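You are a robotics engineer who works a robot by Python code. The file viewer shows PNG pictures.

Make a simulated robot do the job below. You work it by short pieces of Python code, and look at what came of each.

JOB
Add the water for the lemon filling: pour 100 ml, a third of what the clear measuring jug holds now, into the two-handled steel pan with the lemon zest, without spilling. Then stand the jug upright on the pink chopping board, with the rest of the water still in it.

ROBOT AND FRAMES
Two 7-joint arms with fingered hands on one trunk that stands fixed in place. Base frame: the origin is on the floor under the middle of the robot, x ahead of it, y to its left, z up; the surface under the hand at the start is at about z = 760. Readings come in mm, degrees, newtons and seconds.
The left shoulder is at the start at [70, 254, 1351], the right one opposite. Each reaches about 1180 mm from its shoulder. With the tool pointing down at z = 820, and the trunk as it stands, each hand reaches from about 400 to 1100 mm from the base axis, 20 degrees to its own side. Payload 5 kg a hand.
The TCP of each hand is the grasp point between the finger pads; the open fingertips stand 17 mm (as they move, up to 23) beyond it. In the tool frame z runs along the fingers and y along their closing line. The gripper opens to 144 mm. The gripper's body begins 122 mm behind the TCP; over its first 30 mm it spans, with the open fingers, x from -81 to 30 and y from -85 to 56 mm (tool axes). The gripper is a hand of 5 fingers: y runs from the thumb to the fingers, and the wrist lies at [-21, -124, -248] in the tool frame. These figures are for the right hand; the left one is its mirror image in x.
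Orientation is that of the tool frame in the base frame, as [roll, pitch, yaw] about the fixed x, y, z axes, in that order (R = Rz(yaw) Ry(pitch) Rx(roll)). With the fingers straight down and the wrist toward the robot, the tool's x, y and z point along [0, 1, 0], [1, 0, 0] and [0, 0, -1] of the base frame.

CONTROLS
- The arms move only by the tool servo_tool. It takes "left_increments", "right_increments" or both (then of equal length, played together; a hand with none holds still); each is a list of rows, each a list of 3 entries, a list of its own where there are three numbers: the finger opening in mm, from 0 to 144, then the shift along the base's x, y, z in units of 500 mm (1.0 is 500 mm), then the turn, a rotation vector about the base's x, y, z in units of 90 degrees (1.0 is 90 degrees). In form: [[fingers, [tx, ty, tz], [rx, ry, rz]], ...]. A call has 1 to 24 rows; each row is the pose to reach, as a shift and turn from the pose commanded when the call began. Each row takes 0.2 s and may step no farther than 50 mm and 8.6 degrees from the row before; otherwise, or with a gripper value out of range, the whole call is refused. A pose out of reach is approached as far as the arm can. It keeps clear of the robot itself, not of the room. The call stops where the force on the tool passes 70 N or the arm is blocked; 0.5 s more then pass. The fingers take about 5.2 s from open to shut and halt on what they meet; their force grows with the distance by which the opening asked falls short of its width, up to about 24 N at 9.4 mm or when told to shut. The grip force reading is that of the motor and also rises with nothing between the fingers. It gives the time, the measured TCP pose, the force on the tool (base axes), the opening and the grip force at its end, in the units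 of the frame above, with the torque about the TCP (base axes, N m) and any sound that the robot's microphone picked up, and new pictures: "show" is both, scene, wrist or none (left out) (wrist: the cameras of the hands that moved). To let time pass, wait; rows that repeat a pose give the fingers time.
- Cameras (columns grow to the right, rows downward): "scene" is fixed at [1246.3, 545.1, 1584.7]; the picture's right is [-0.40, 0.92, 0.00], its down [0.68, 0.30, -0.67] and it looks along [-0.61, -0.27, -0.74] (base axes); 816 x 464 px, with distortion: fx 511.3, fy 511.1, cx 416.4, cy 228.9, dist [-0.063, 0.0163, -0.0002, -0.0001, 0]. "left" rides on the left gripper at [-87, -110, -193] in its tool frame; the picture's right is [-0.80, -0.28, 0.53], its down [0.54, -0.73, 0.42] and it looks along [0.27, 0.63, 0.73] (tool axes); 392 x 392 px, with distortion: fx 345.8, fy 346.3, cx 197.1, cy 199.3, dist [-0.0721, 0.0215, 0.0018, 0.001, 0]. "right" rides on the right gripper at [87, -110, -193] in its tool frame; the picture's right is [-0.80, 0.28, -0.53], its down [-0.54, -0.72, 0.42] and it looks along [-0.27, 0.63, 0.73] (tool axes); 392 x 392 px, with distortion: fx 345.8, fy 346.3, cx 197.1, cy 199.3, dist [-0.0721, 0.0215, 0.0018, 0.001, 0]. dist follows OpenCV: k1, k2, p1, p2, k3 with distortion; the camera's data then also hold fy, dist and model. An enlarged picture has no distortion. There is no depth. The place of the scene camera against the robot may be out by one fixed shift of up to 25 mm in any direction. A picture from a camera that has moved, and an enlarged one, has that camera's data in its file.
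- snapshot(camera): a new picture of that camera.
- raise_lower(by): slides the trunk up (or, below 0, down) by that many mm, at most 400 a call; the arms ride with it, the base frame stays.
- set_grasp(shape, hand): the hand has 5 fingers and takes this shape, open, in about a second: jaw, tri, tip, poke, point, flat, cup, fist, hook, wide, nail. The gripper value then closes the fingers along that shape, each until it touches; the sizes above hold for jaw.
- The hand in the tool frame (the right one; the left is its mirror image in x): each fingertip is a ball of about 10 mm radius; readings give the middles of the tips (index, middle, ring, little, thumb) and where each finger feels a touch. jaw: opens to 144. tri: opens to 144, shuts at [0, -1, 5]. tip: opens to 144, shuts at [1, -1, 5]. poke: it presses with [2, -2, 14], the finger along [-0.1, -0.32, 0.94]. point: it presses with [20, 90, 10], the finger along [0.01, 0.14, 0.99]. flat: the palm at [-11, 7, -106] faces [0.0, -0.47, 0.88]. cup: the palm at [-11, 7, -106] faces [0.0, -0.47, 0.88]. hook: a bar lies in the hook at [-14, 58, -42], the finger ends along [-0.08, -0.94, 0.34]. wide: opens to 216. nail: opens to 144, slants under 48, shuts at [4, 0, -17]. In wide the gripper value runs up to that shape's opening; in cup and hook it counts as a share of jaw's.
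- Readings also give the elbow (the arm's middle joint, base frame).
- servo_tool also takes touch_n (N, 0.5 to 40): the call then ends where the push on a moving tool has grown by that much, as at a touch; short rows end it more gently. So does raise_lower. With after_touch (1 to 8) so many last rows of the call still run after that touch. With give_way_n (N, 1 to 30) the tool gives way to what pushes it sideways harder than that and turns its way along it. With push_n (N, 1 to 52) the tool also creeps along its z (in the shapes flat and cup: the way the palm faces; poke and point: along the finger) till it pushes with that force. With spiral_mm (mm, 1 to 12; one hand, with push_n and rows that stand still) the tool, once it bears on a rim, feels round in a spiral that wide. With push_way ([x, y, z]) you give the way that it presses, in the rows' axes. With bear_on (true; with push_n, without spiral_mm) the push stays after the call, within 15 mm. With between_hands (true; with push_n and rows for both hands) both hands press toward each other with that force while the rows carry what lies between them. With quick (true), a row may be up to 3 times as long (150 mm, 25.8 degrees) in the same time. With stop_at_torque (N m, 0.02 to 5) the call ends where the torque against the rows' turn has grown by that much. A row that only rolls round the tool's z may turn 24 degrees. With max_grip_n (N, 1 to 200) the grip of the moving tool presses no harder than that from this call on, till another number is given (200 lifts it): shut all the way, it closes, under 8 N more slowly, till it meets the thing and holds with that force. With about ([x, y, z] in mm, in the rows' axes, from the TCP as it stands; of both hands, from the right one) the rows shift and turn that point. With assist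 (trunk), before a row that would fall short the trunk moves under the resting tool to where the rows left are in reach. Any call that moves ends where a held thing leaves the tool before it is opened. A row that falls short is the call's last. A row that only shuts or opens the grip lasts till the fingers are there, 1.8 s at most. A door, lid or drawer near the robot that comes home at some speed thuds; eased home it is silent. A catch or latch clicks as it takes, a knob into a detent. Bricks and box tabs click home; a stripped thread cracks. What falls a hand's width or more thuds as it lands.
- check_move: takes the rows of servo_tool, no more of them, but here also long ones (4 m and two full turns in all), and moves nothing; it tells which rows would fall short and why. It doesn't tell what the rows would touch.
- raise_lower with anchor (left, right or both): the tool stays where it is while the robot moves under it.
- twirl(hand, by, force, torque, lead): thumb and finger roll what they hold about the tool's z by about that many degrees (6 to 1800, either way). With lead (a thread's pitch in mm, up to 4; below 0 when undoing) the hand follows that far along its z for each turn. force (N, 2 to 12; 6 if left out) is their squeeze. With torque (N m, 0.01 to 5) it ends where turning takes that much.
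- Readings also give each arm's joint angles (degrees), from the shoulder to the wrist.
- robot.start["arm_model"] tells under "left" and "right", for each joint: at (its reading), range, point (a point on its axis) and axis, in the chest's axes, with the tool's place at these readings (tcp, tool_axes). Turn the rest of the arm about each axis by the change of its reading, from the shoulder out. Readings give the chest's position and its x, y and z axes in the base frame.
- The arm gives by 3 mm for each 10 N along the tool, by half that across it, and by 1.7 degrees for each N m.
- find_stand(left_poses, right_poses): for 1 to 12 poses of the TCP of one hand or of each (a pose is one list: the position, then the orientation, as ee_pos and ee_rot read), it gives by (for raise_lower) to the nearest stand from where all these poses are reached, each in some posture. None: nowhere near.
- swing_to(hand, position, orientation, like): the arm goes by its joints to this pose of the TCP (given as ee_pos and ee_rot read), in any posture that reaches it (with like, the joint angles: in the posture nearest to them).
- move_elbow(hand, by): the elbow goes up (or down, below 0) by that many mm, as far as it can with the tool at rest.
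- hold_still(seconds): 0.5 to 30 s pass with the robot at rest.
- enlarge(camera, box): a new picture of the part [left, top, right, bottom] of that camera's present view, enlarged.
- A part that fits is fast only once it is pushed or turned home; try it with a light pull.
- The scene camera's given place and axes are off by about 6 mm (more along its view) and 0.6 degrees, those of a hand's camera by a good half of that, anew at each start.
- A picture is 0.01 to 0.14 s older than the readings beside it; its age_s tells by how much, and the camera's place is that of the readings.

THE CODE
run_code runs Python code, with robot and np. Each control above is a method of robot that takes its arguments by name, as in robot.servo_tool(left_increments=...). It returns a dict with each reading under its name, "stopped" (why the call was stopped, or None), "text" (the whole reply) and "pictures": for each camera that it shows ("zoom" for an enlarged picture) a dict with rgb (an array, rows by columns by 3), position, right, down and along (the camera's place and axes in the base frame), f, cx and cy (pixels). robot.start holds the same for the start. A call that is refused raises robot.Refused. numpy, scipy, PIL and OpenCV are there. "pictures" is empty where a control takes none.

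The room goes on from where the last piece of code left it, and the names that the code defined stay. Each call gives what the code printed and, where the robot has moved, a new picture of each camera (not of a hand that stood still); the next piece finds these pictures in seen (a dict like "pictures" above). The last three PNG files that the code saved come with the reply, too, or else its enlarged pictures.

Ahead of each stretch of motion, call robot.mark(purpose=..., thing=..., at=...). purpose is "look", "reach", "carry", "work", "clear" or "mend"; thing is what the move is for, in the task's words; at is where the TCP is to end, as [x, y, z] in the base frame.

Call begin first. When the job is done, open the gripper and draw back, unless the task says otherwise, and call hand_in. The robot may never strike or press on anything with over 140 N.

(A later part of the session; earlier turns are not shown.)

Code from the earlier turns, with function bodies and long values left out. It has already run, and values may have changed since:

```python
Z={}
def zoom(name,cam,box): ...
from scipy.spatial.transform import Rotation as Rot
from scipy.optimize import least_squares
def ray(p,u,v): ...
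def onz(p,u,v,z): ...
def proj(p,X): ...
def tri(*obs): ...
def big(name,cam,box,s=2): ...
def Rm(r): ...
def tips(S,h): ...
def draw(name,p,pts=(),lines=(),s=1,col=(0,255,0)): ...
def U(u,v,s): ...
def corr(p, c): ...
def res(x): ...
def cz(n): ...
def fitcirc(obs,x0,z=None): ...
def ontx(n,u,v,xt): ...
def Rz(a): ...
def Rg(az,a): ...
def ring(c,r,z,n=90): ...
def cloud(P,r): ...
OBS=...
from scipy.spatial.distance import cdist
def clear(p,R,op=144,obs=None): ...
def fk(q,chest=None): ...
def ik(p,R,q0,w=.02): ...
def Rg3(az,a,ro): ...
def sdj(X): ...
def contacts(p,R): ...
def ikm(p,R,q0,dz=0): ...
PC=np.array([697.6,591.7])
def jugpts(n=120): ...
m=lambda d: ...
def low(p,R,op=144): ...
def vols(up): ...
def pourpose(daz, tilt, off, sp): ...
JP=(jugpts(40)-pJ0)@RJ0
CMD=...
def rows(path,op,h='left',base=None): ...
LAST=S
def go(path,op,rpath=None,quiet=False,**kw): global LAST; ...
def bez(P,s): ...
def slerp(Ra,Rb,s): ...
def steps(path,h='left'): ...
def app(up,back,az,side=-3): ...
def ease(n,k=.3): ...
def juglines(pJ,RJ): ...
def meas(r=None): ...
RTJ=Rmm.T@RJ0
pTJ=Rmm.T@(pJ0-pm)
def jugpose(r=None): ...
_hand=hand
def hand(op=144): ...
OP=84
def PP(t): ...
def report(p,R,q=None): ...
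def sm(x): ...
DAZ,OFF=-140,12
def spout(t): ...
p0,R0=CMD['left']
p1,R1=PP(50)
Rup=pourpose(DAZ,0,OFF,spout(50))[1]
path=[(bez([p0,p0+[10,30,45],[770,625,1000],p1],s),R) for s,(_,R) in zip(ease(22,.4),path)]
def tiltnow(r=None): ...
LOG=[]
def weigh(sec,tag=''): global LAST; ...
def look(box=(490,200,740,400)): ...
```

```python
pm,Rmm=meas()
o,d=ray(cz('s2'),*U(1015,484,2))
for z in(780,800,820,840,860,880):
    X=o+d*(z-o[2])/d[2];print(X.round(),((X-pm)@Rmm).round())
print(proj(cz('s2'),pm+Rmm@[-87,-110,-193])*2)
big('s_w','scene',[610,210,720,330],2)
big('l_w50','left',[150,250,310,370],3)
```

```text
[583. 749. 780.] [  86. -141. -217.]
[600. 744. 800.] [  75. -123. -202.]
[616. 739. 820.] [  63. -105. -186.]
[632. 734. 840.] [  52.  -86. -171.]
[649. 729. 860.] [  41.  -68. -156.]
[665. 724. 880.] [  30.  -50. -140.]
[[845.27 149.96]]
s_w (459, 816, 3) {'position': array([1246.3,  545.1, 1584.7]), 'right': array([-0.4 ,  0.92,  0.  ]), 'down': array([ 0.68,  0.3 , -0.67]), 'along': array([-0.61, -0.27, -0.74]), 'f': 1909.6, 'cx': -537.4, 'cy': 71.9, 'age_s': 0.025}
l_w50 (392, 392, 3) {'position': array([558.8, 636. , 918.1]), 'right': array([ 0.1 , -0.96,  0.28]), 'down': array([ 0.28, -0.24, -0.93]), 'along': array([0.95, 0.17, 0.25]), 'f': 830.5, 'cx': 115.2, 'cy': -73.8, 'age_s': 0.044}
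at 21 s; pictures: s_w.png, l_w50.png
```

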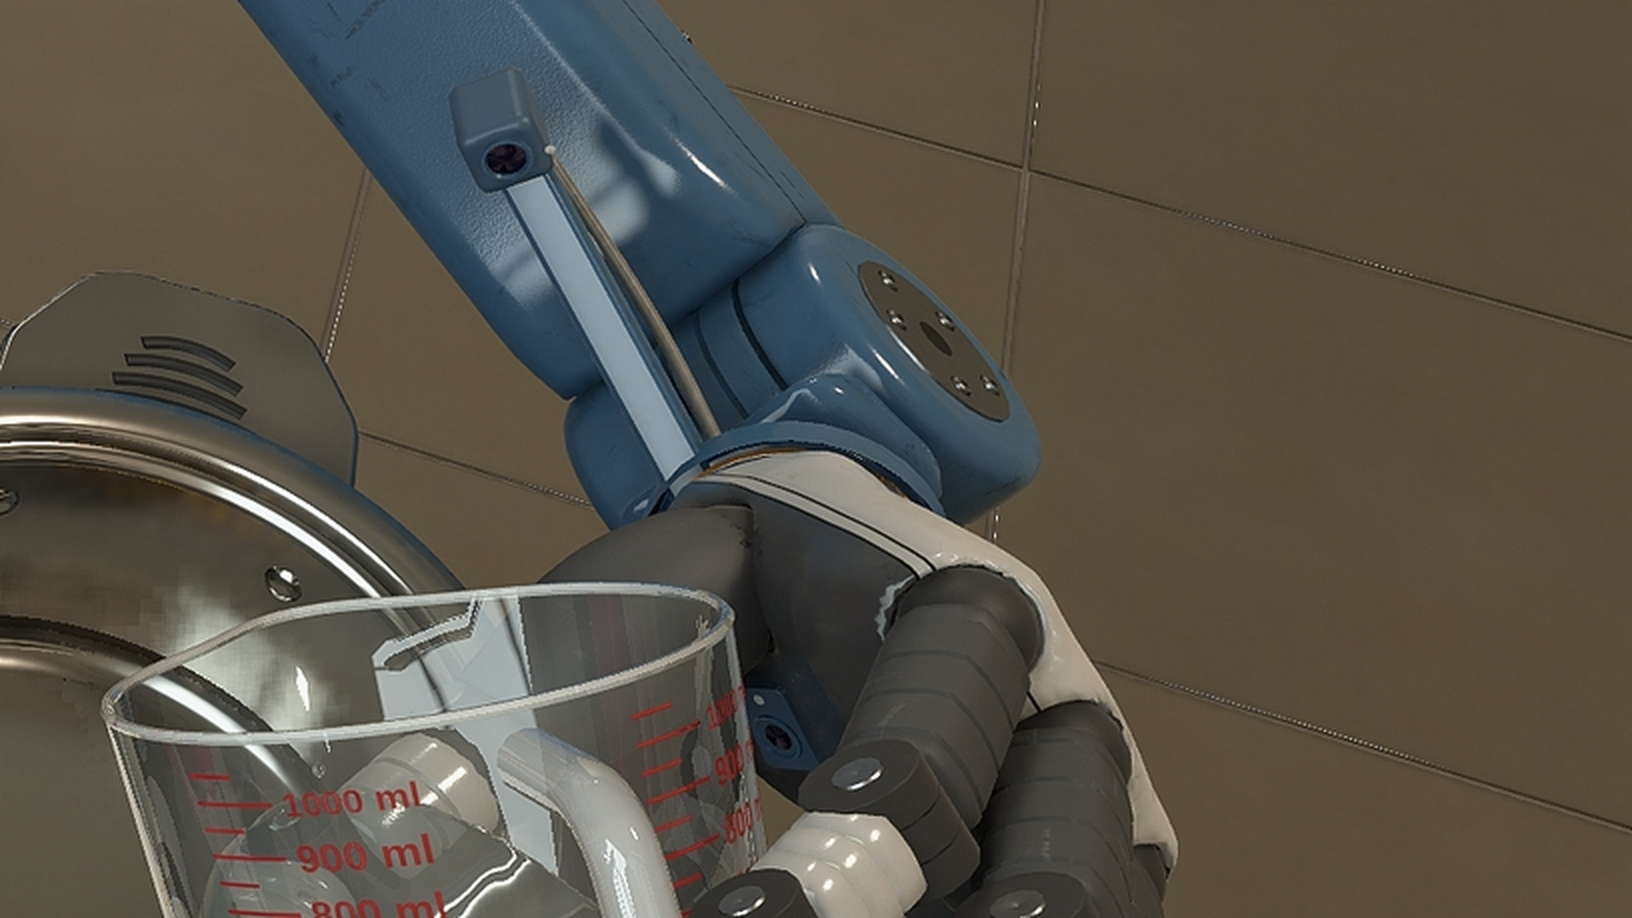

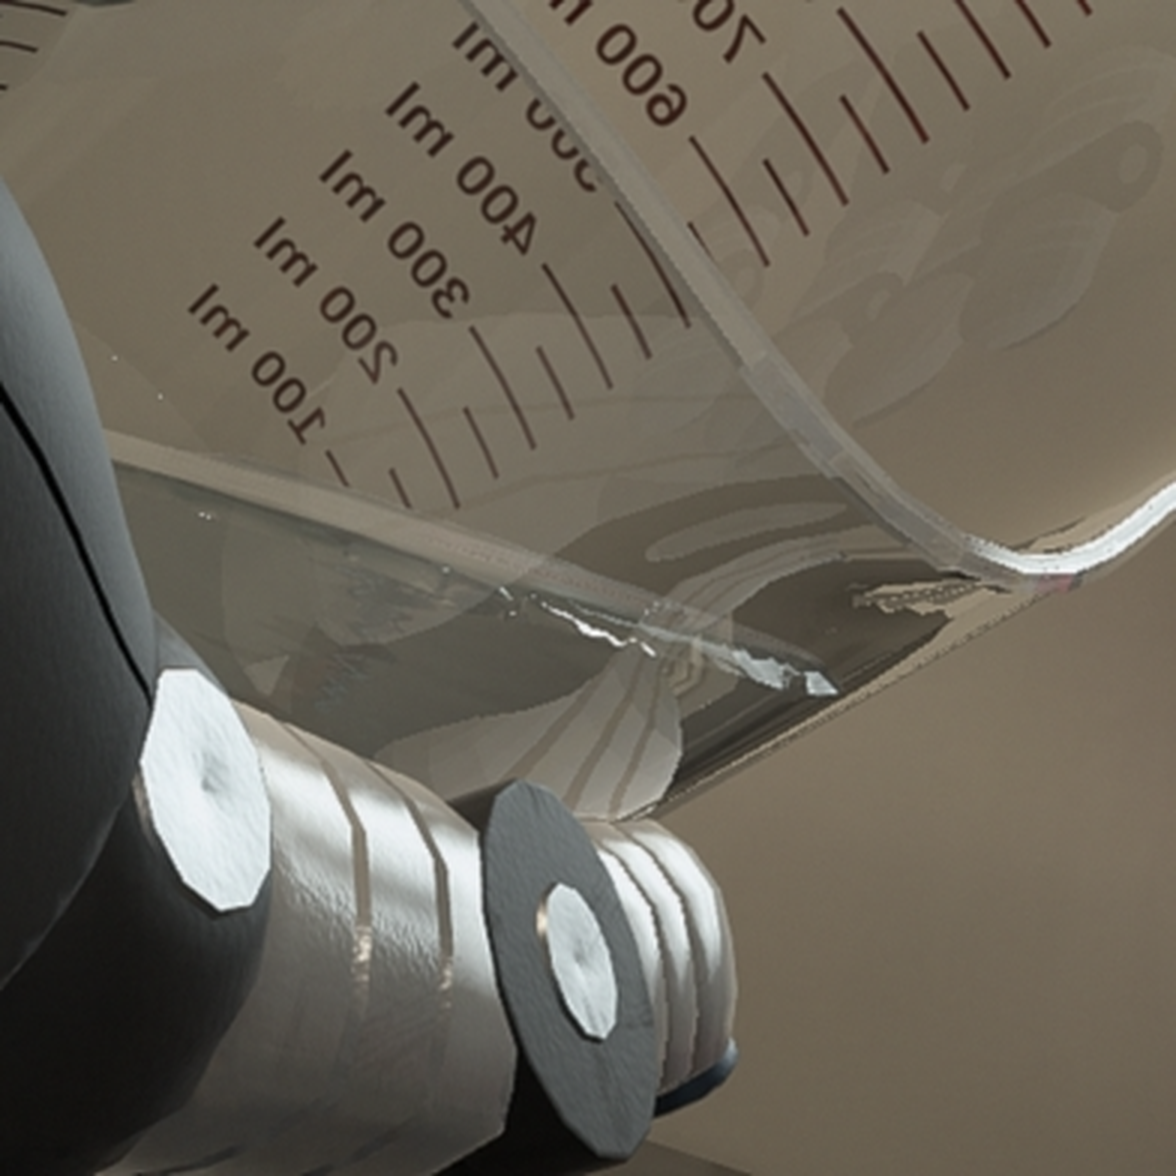

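```python
Z['l_50']=Z['l1']
def nrm(p,u,v,s=3):
    u,v=U(u,v,s);d=np.array([(u-p['cx'])/p['f'],(v-p['cy'])/p['f'],1]);return d
A=Z['l_w50'];B=Z['l_50']
MK=[(V,0,nrm(A,u,v)) for V,u,v in[(200,458,508),(250,496,477),(300,534,448),(350,572,418),(400,611,388),(450,650,358),(500,688,326),(600,767,265),(650,807,235),(700,846,203),(750,886,172),(800,927,141),(850,967,109),(900,1008,77),(950,1048,45),(1000,1089,13)]]
MK+=[(V,1,nrm(A,u,v)) for V,u,v in[(100,329,451),(200,400,390),(300,471,327),(400,544,264),(500,617,202),(600,692,137),(700,765,73),(800,839,9)]]
MK+=[(V,k,nrm(B,u,v)) for V,k,u,v in[(1050,0,900,571),(1000,1,806,503),(900,1,756,547),(1000,2,478,233),(1050,2,501,204),(900,2,436,284),(950,2,457,259),(800,2,394,336),(850,2,415,311),(300,2,189,592),(1000,3,394,201),(900,3,353,257),(800,3,314,315),(300,3,132,583)]]
RIMP=[nrm(B,u,v) for u,v in[(400,123),(500,150),(650,237),(760,330),(880,465),(980,615),(1030,715),(1046,790),(290,180),(283,240),(300,320),(340,400),(420,530),(520,660),(600,760),(700,880),(780,945),(835,967),(880,950),(930,917),(990,887),(1030,857)]]
def zofV(V,rb,k): return ((rb**3+3*k*V*1000/np.pi)**(1/3)-rb)/k
Cc=cz('l_50');Ac=np.stack([Cc['right'],Cc['down'],Cc['along']],1);pJ,RJ=jugpose()
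R00=Ac.T@RJ;t00=Ac.T@(pJ-Cc['position'])
def fr(x):
    R=R00@Rot.from_rotvec(np.radians(x[:3])).as_matrix();t=t00+R00@x[3:6];rb,rt,H,sa,sw=x[6:11];an=np.radians(x[11:15]);k=(rt-rb)/H;r=[]
    for V,j,d in MK:
        z=zofV(V,rb,k);rad=rb+k*z+2.2;X=t+R@[rad*np.cos(an[j]),rad*np.sin(an[j]),z-H];r+=list((X[:2]/X[2]-d[:2])*250/.15)
    tt=np.linspace(-np.pi,np.pi,4000);rs=rt+1+sa*np.exp(-(tt/sw)**2);X=t+np.stack([rs*np.cos(tt),rs*np.sin(tt),0*tt],1)@R.T;q=X[:,:2]/X[:,2:]
    for d in RIMP:
        i=np.argmin(np.linalg.norm(q[:-1]-d[:2],axis=1));e=q[i+1]-q[i];e/=np.linalg.norm(e);w=d[:2]-q[i];r.append((e[0]*w[1]-e[1]*w[0])*200/.5)
    r+=list(x[:3]/3)+list(x[3:6]/8)
    return np.array(r)
s=least_squares(fr,np.r_[np.zeros(6),49.5,56.3,131,13,.3,110,130,200,220]);xj=s.x;print(xj,s.cost,np.abs(s.fun).max())
```

```text
[  0.76   0.02   0.03  -1.19  -1.93   1.17  47.33  56.46 133.65  13.41
   0.34 114.46 131.39 198.5  214.26] 122.21054788606146 11.02993437388645
at 21 s; pictures: none, as the robot has not moved
```

```python
n=len(MK)
for (V,j,d),e in zip(MK,s.fun[:2*n].reshape(-1,2)):print(V,j,e.round(1),end='; ')
print();print(s.fun[2*n:].round(1))
s=least_squares(fr,xj,loss='cauchy');xj=s.x;print(xj,s.cost);print(s.fun.round(1))
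```

```text
200 0 [-0.4 -0.4]; 250 0 [-0.2  0.3]; 300 0 [ 0.1 -0.4]; 350 0 [ 0.5 -0.4]; 400 0 [ 0.3 -0.6]; 450 0 [ 0.1 -0.8]; 500 0 [0.8 0.2]; 600 0 [0.4 0. ]; 650 0 [ 0.  -0.6]; 700 0 [0.5 0.1]; 750 0 [ 0.4 -0. ]; 800 0 [-0.2 -0.2]; 850 0 [0.  0.1]; 900 0 [-0.3  0.3]; 950 0 [0.2 0.4]; 1000 0 [0.3 0.3]; 100 1 [-0.9  0.7]; 200 1 [-0.1 -0.4]; 300 1 [ 0.9 -0.2]; 400 1 [ 0.7 -0.1]; 500 1 [ 0.8 -1. ]; 600 1 [-0.1 -0.1]; 700 1 [ 0.6 -0.1]; 800 1 [ 1.1 -0.6]; 1050 0 [-1.7  1.3]; 1000 1 [ 0.1 -0. ]; 900 1 [-0.5 -0.2]; 1000 2 [-0.8 -1.2]; 1050 2 [-2.7  1. ]; 900 2 [-0.6  1. ]; 950 2 [-0.7 -0.5]; 800 2 [0.1 1.6]; 850 2 [-0.3  0.3]; 300 2 [4.2 1.4]; 1000 3 [3.8 0.9]; 900 3 [3.8 1.3]; 800 3 [ 2.3 -1.1]; 300 3 [-11.   -0.6]; 
[-1.3 -0.6 -0.2 -0.6 -1.6 -1.8 -0.   1.2 -2.7 -1.8 -0.8 -1.2  0.2  0.7
 -0.4 -0.4 -0.   1.  -0.9 -0.1  1.7  2.4  0.3  0.   0.  -0.1 -0.2  0.1]
[  0.4   -0.13  -0.93   0.11  -1.75   1.35  47.87  56.16 132.19  12.92
   0.32 116.33 133.09 200.09 216.79] 16.211699680985483
[  0.   -0.6   0.    0.3   0.1  -0.3   0.3  -0.2  -0.   -0.3  -0.2  -0.5
   0.4   0.6   0.    0.4  -0.3  -0.3   0.2   0.3   0.3   0.1  -0.2  -0.2
   0.2  -0.    0.1  -0.    0.9  -0.1   1.2  -0.4  -0.9  -0.1  -0.5  -0.6
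   0.2   0.   -0.2   0.4  -0.1  -0.3  -1.    0.7  -0.    0.6   0.8  -0.
  -0.5   0.3   0.9  -0.1  -0.4   0.1   0.5  -1.2  -0.9   0.7  -0.3   1.3
   0.1  -0.4  -0.5   2.1  -0.4   0.7   0.8   0.8   1.1  -0.3  -0.1   0.7
  -2.6  -1.3 -19.2  -1.   -0.3   0.3   0.6   0.3  -0.8  -1.2   0.2   0.7
  -1.1  -0.5   0.3  -0.3   0.8   1.2   0.1  -0.4  -0.1   1.2  -0.3  -0.1
  -0.    0.8   0.1  -0.   -0.3   0.   -0.2   0.2]
at 21 s; pictures: none, as the robot has not moved
```

```python
RCJ=R00@Rot.from_rotvec(np.radians(xj[:3])).as_matrix();tCJ=t00+R00@xj[3:6];RB,RT,HI,SA,SW=xj[6:11];KK=(RT-RB)/HI
def wallhit(d,far=True):
    o=-RCJ.T@tCJ;d=RCJ.T@d
    a=d[0]**2+d[1]**2-(KK*d[2])**2;b=2*(o[0]*d[0]+o[1]*d[1]-KK*d[2]*(RT+KK*o[2]));c=o[0]**2+o[1]**2-(RT+KK*o[2])**2
    return o+d*(-b+(1 if far else -1)*np.sqrt(max(0,b*b-4*a*c)))/2/a
zz=np.linspace(-HI,0,801);zz=(zz[1:]+zz[:-1])/2
def vol(up,h):
    r=RT+KK*zz;c=np.clip((h-up[2]*zz)/max(1e-9,np.hypot(up[0],up[1]))/r,-1,1)
    return (r*r*(np.pi-np.arccos(c)+c*np.sqrt(1-c*c))).sum()*HI/800/1000
def upJ(n):
    C=cz(n);return RCJ.T@np.array([C['right'][2],C['down'][2],C['along'][2]])
from scipy.optimize import brentq
def wline(up,V):
    h=brentq(lambda h:vol(up,h)-V,-200,60);t=np.linspace(-2.2,2.2,300);w=up[0]*np.cos(t)+up[1]*np.sin(t)
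    z=(h-RT*w)/(up[2]+KK*w);r=RT+KK*z;X=np.stack([r*np.cos(t),r*np.sin(t),z],1);return X[z>-HI]
def camJ(p):
    q=dict(p);q['position']=-RCJ.T@tCJ;q['right'],q['down'],q['along']=RCJ;return q
def lipvol(up):
    tt=np.linspace(-1,1,201);rs=RT+SA*np.exp(-(tt/SW)**2);L=np.stack([rs*np.cos(tt),rs*np.sin(tt),0*tt],1)
    return round(vol(up,(L@up).min())),round(vol(up,-RT*np.hypot(*up[:2])))
def readv(n,far,near=(),s=3):
    up=upJ(n);up/=np.linalg.norm(up);print('tilt',np.degrees(np.arccos(up[2])).round(2),'dir',np.degrees(np.arctan2(-up[1],-up[0])).round(1),'lip',lipvol(up))
    for P,fa in((far,True),(near,False)):
        print([round(vol(up,wallhit(nrm(Z[n],u,v,s),fa)@up)) for u,v in P])
readv('l_w50',[(230,457),(346,487),(458,518),(560,556),(660,598),(760,637),(820,670)],[(120,466),(300,516),(450,565),(620,622)])
up=upJ('l_w50');draw('a',camJ(Z['l_w50']),[],[wline(up,300),wline(up,200)],s=3)
for t in range(50,72,2):
    a=np.arctan2(-up[1],-up[0]);print(t,lipvol(np.array([-np.sin(np.radians(t))*np.cos(a),-np.sin(np.radians(t))*np.sin(a),np.cos(np.radians(t))])),end=' ')
```

```text
tilt 49.47 dir 13.2 lip (427, 541)
[305, 312, 317, 310, 301, 297, 290]
[302, 306, 304, 298]
50 (416, 531) 52 (373, 492) 54 (330, 451) 56 (290, 410) 58 (251, 370) 60 (215, 331) 62 (181, 294) 64 (150, 258) 66 (121, 224) 68 (94, 192) 70 (70, 161)
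at 21 s; pictures: a.png
```

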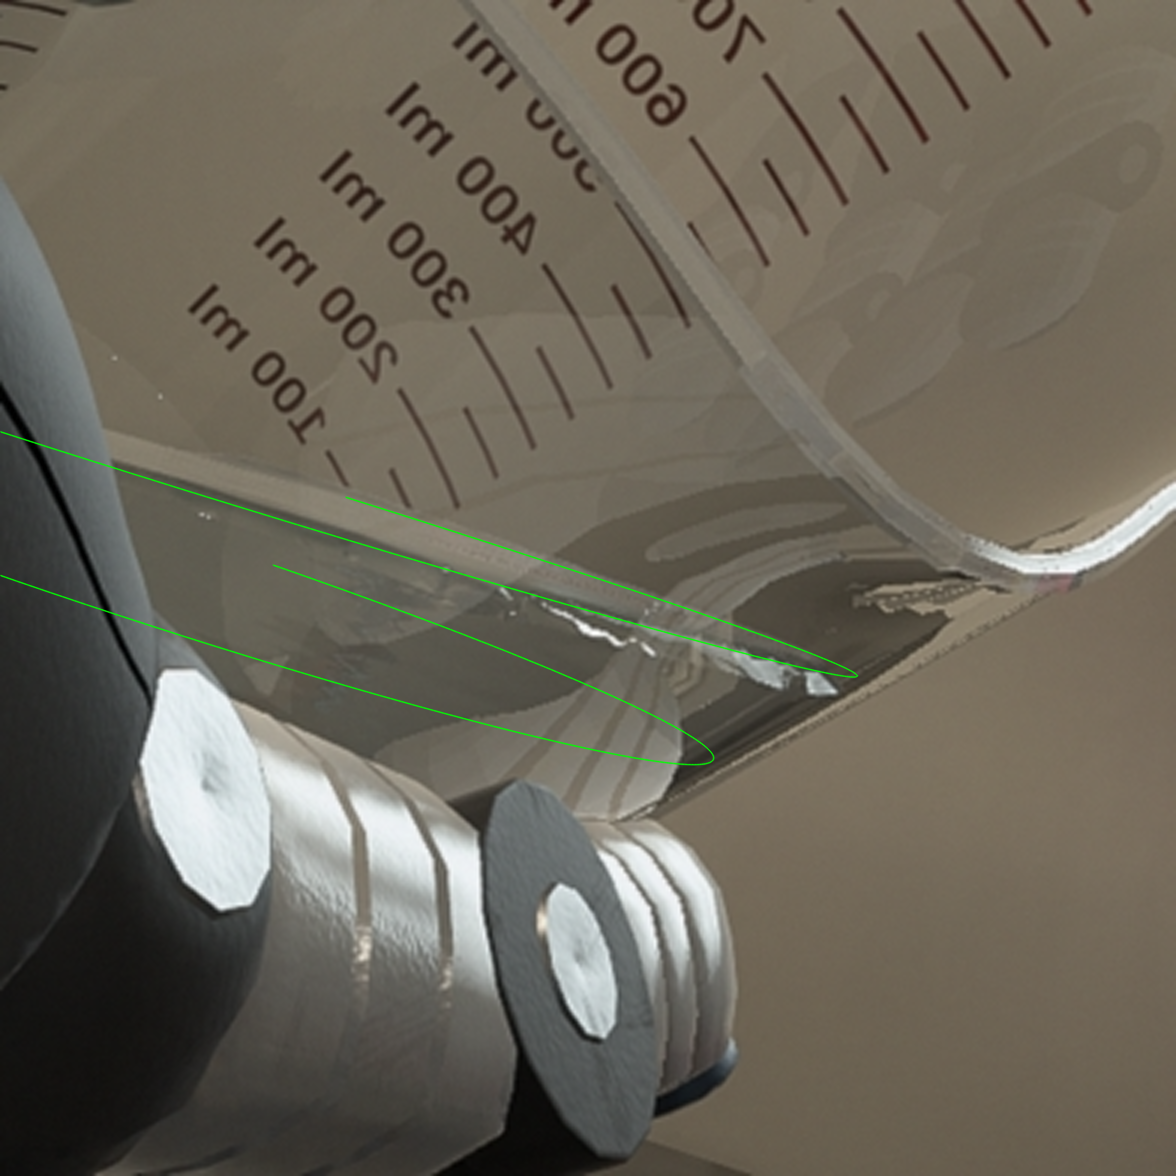

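```python
robot.mark(purpose='work',thing='pour 100 ml of water from the jug into the two-handled steel pan',at=PP(62)[0].tolist())
CMD['left'][0]=meas()[0]
TILT=50
def tilt_to(t,n,hold=0,**kw):
    global TILT
    r=go([PP(TILT+(t-TILT)*s) for s in ease(n,.4)]+[PP(t)]*hold,OP,quiet=True,**kw);TILT=t
    print(r['time'],'tilt %.1f'%tiltnow(),r['left_ee_pos'],r.get('left_mean force'),r['left_force'],r['left_grasp_force'])
    return r
def wpic(n,Vs=()):
    Z[n]=robot.enlarge(camera='left',box=[150,250,310,370])['pictures']['zoom'];up=upJ(n);up/=np.linalg.norm(up)
    draw(n,camJ(Z[n]),[],[wline(up,V) for V in Vs],s=3);print(n,np.degrees(np.arccos(up[2])).round(2),lipvol(up))
r=tilt_to(59,10)
wpic('l_w59')
Z['s2']=robot.enlarge(camera='scene',box=[500,225,720,400])['pictures']['zoom'];draw('b',cz('s2'),s=2)
```

```text
23.1 tilt 58.5 [787.5, 659.0, 938.0] None [-0.1, -0.4, -2.8] 23.8
l_w59 58.32 (245, 364)
at 24 s; pictures: scene, left, l_w59.png, b.png
```

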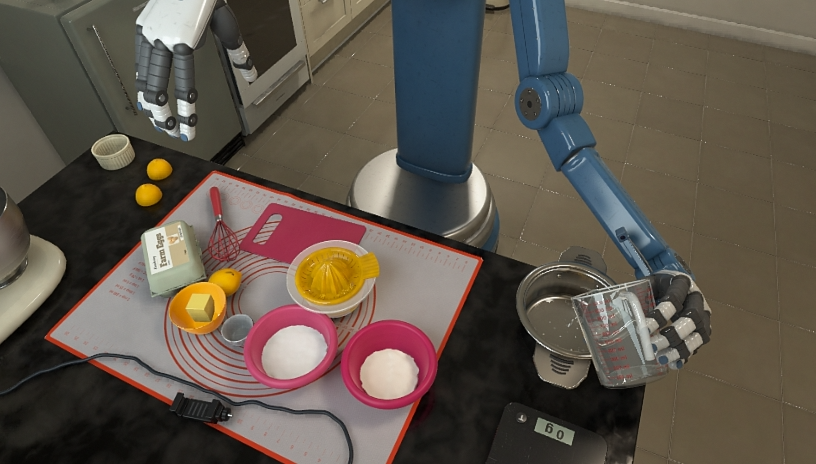

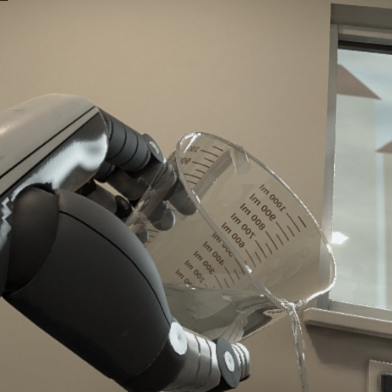

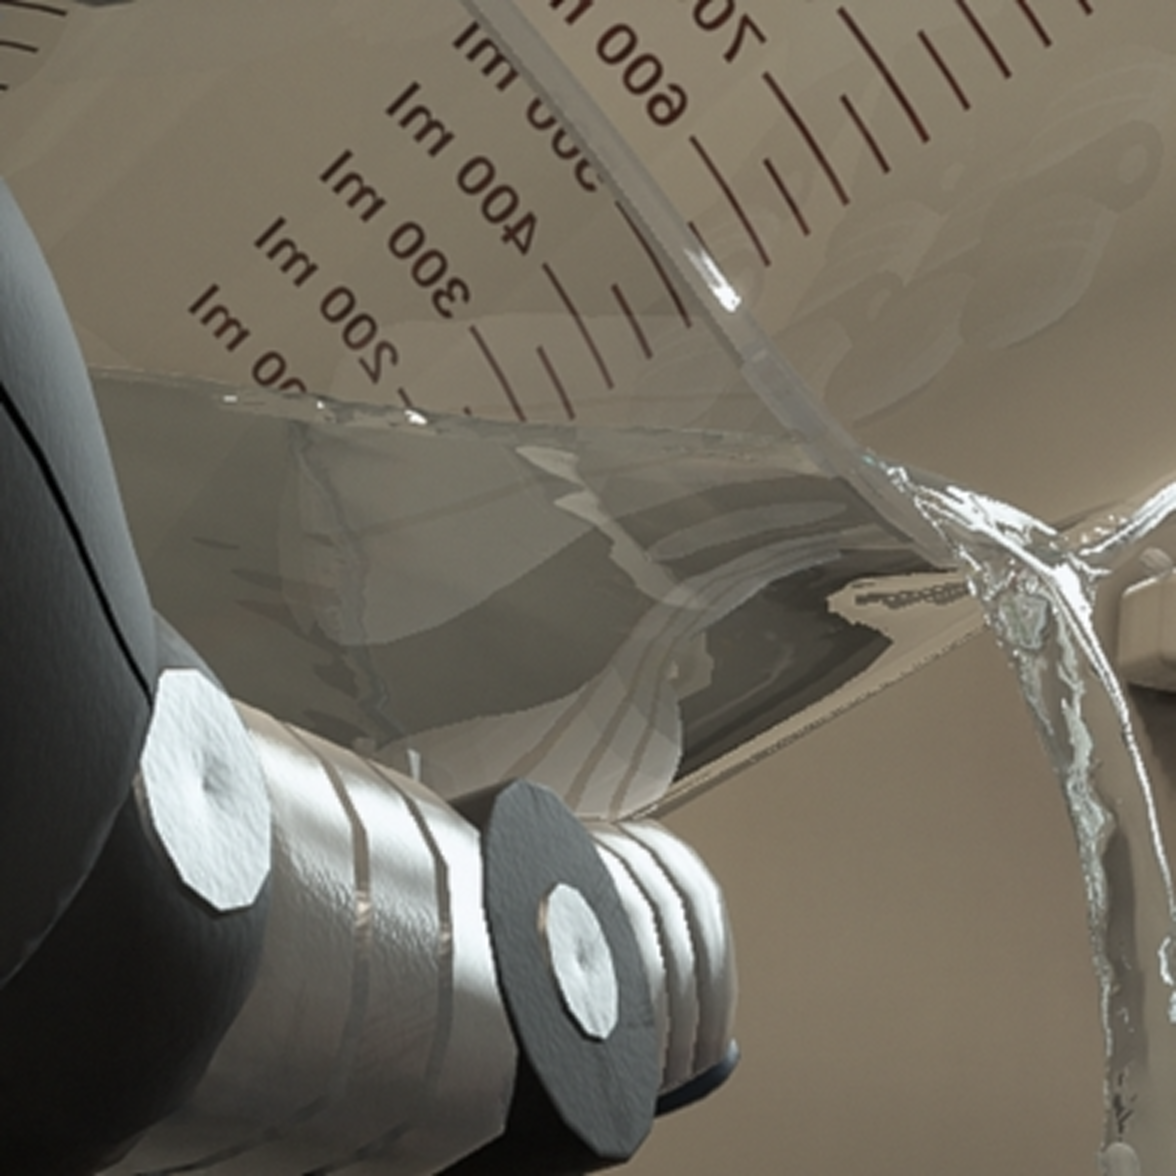

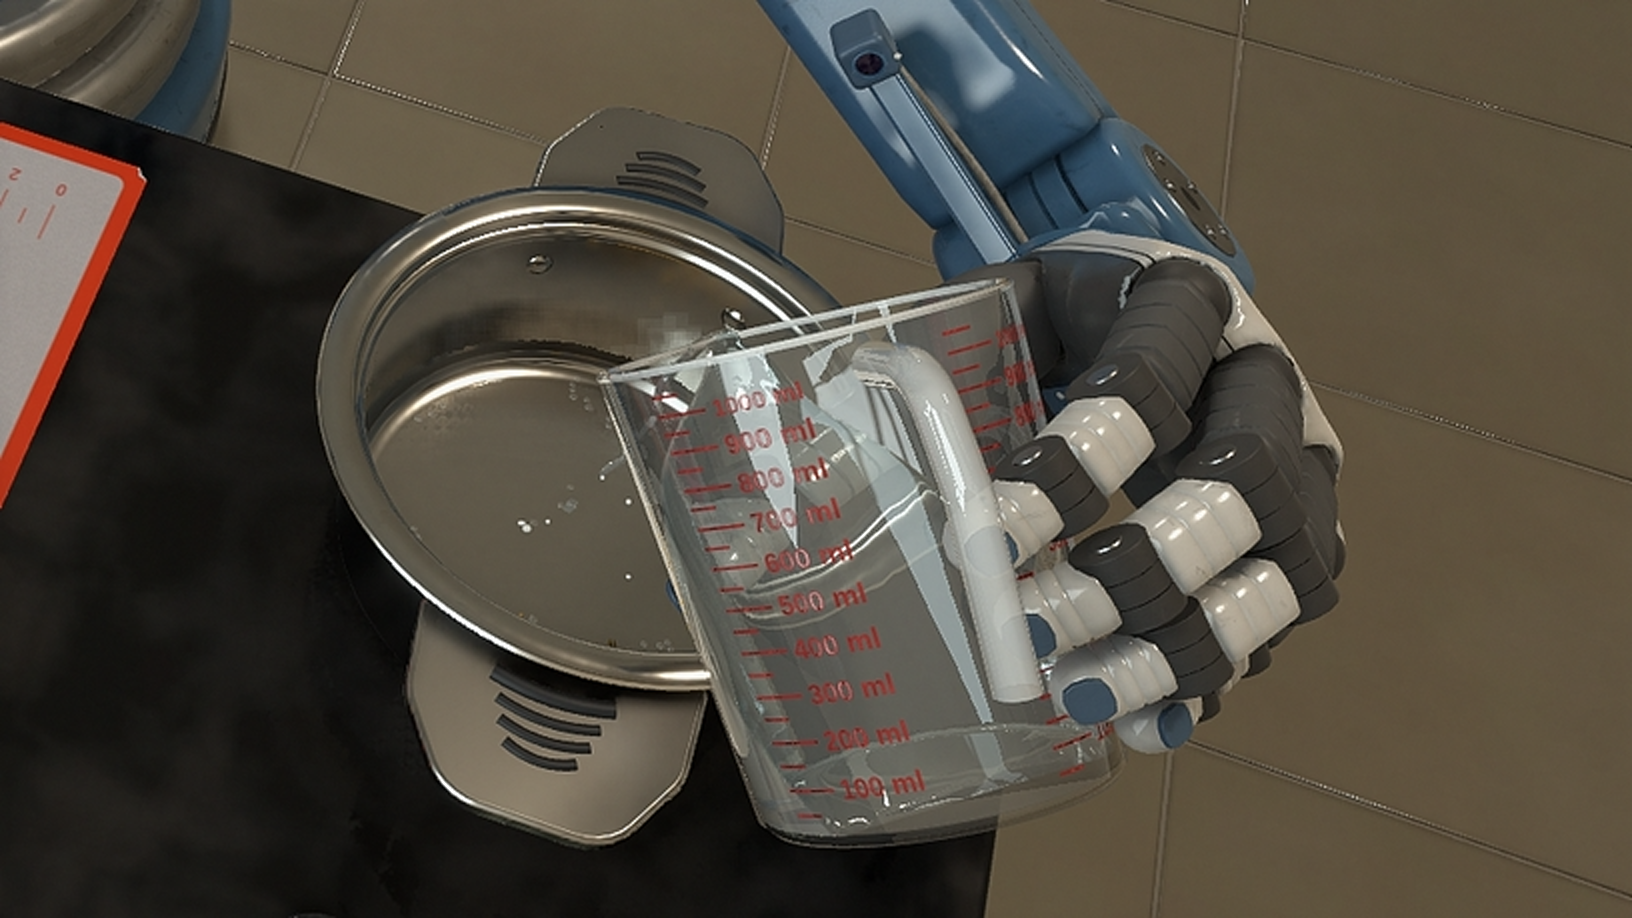

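```python
weigh(2,'59')
wpic('l_w59b')
up=upJ('l_w59b');draw('a',camJ(Z['l_w59b']),[],[wline(up,V) for V in(300,250,200)],s=3)
readv('l_w59',[],[(150,373),(300,392),(450,412),(570,423),(780,440)])
```

```text
59 27.8 F [0.03, -0.2, -3.47] [-0.1, -0.5, -2.9] R [-0.01, 0.11, -0.21] T [-0.05, 0.01, 0.02] tilt 58.5 [787.4, 659.0, 938.1] {}
l_w59b 58.31 (245, 364)
tilt 58.32 dir 13.0 lip (245, 364)
[]
[290, 289, 290, 295, 310]
at 28 s; pictures: scene, l_w59b.png, a.png
```

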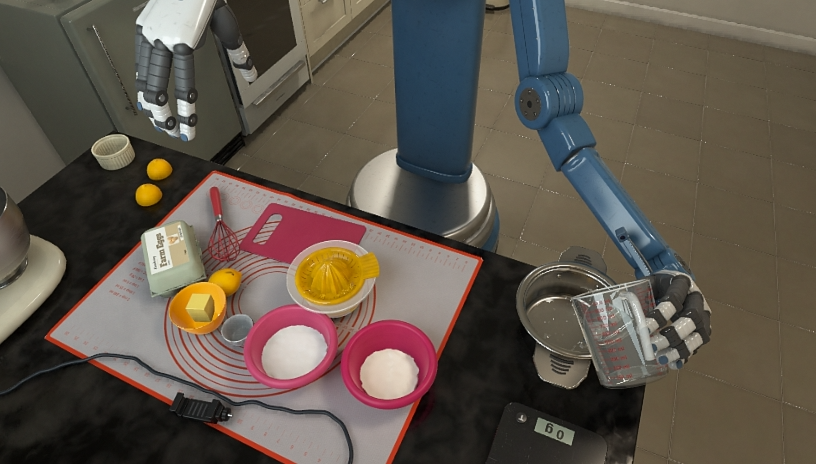

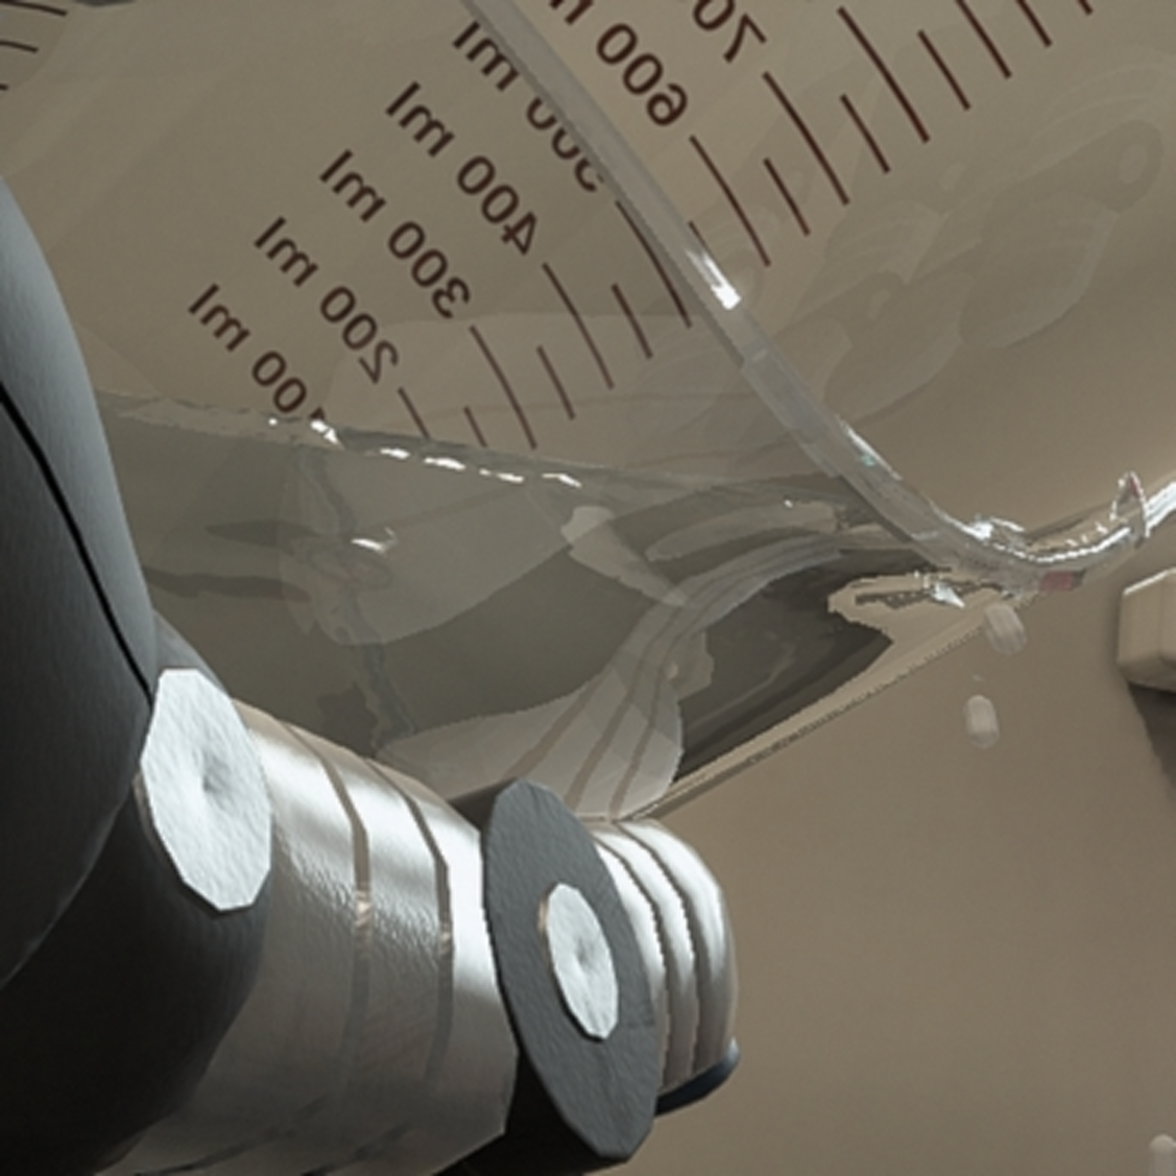

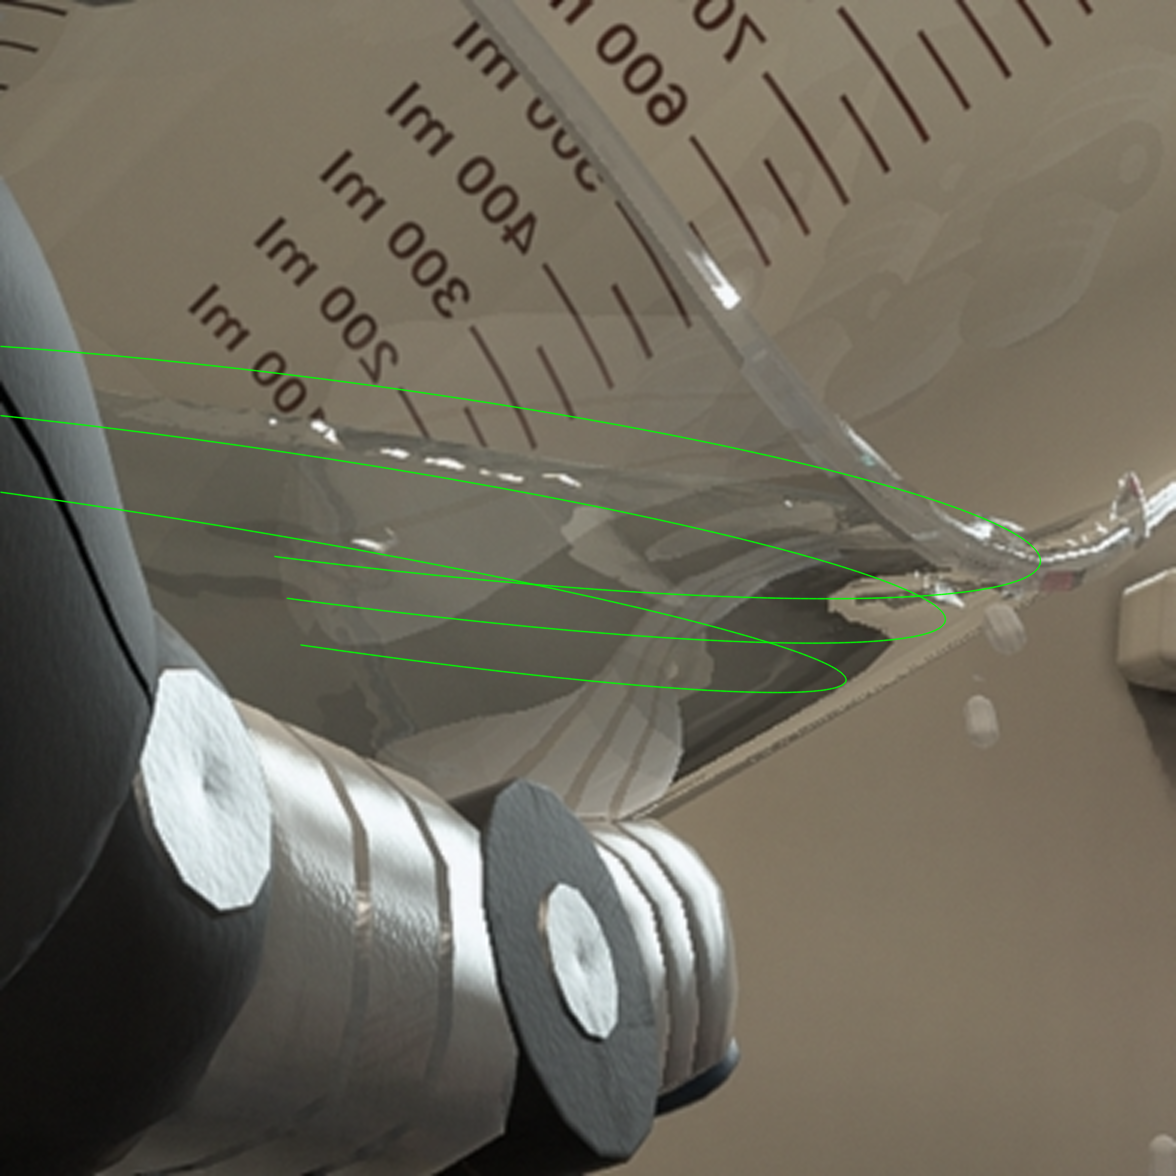

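```python
r=tilt_to(62,5)
weigh(4,'62')
wpic('l_w62')
up=upJ('l_w62');draw('a',camJ(Z['l_w62']),[],[wline(up,V) for V in(220,200)],s=3)
Z['s2']=robot.enlarge(camera='scene',box=[500,225,720,400])['pictures']['zoom'];draw('b',cz('s2'),s=2)
readv('l_w59b',[],[(150,397),(300,415),(450,442),(570,460),(780,490)])
```

```text
31.4 tilt 61.9 [785.0, 657.7, 941.5] None [-0.9, -0.4, -4.2] 23.0
62 35.4 F [0.0, 0.01, -3.01] [0.8, 0.1, -3.0] R [-0.09, -0.06, -0.1] T [-0.03, 0.01, -0.04] tilt 61.9 [786.6, 658.9, 942.5] {}
l_w62 61.72 (185, 299)
tilt 58.31 dir 13.0 lip (245, 364)
[]
[274, 274, 272, 274, 282]
at 36 s; pictures: scene, left, l_w62.png, a.png, b.png
```

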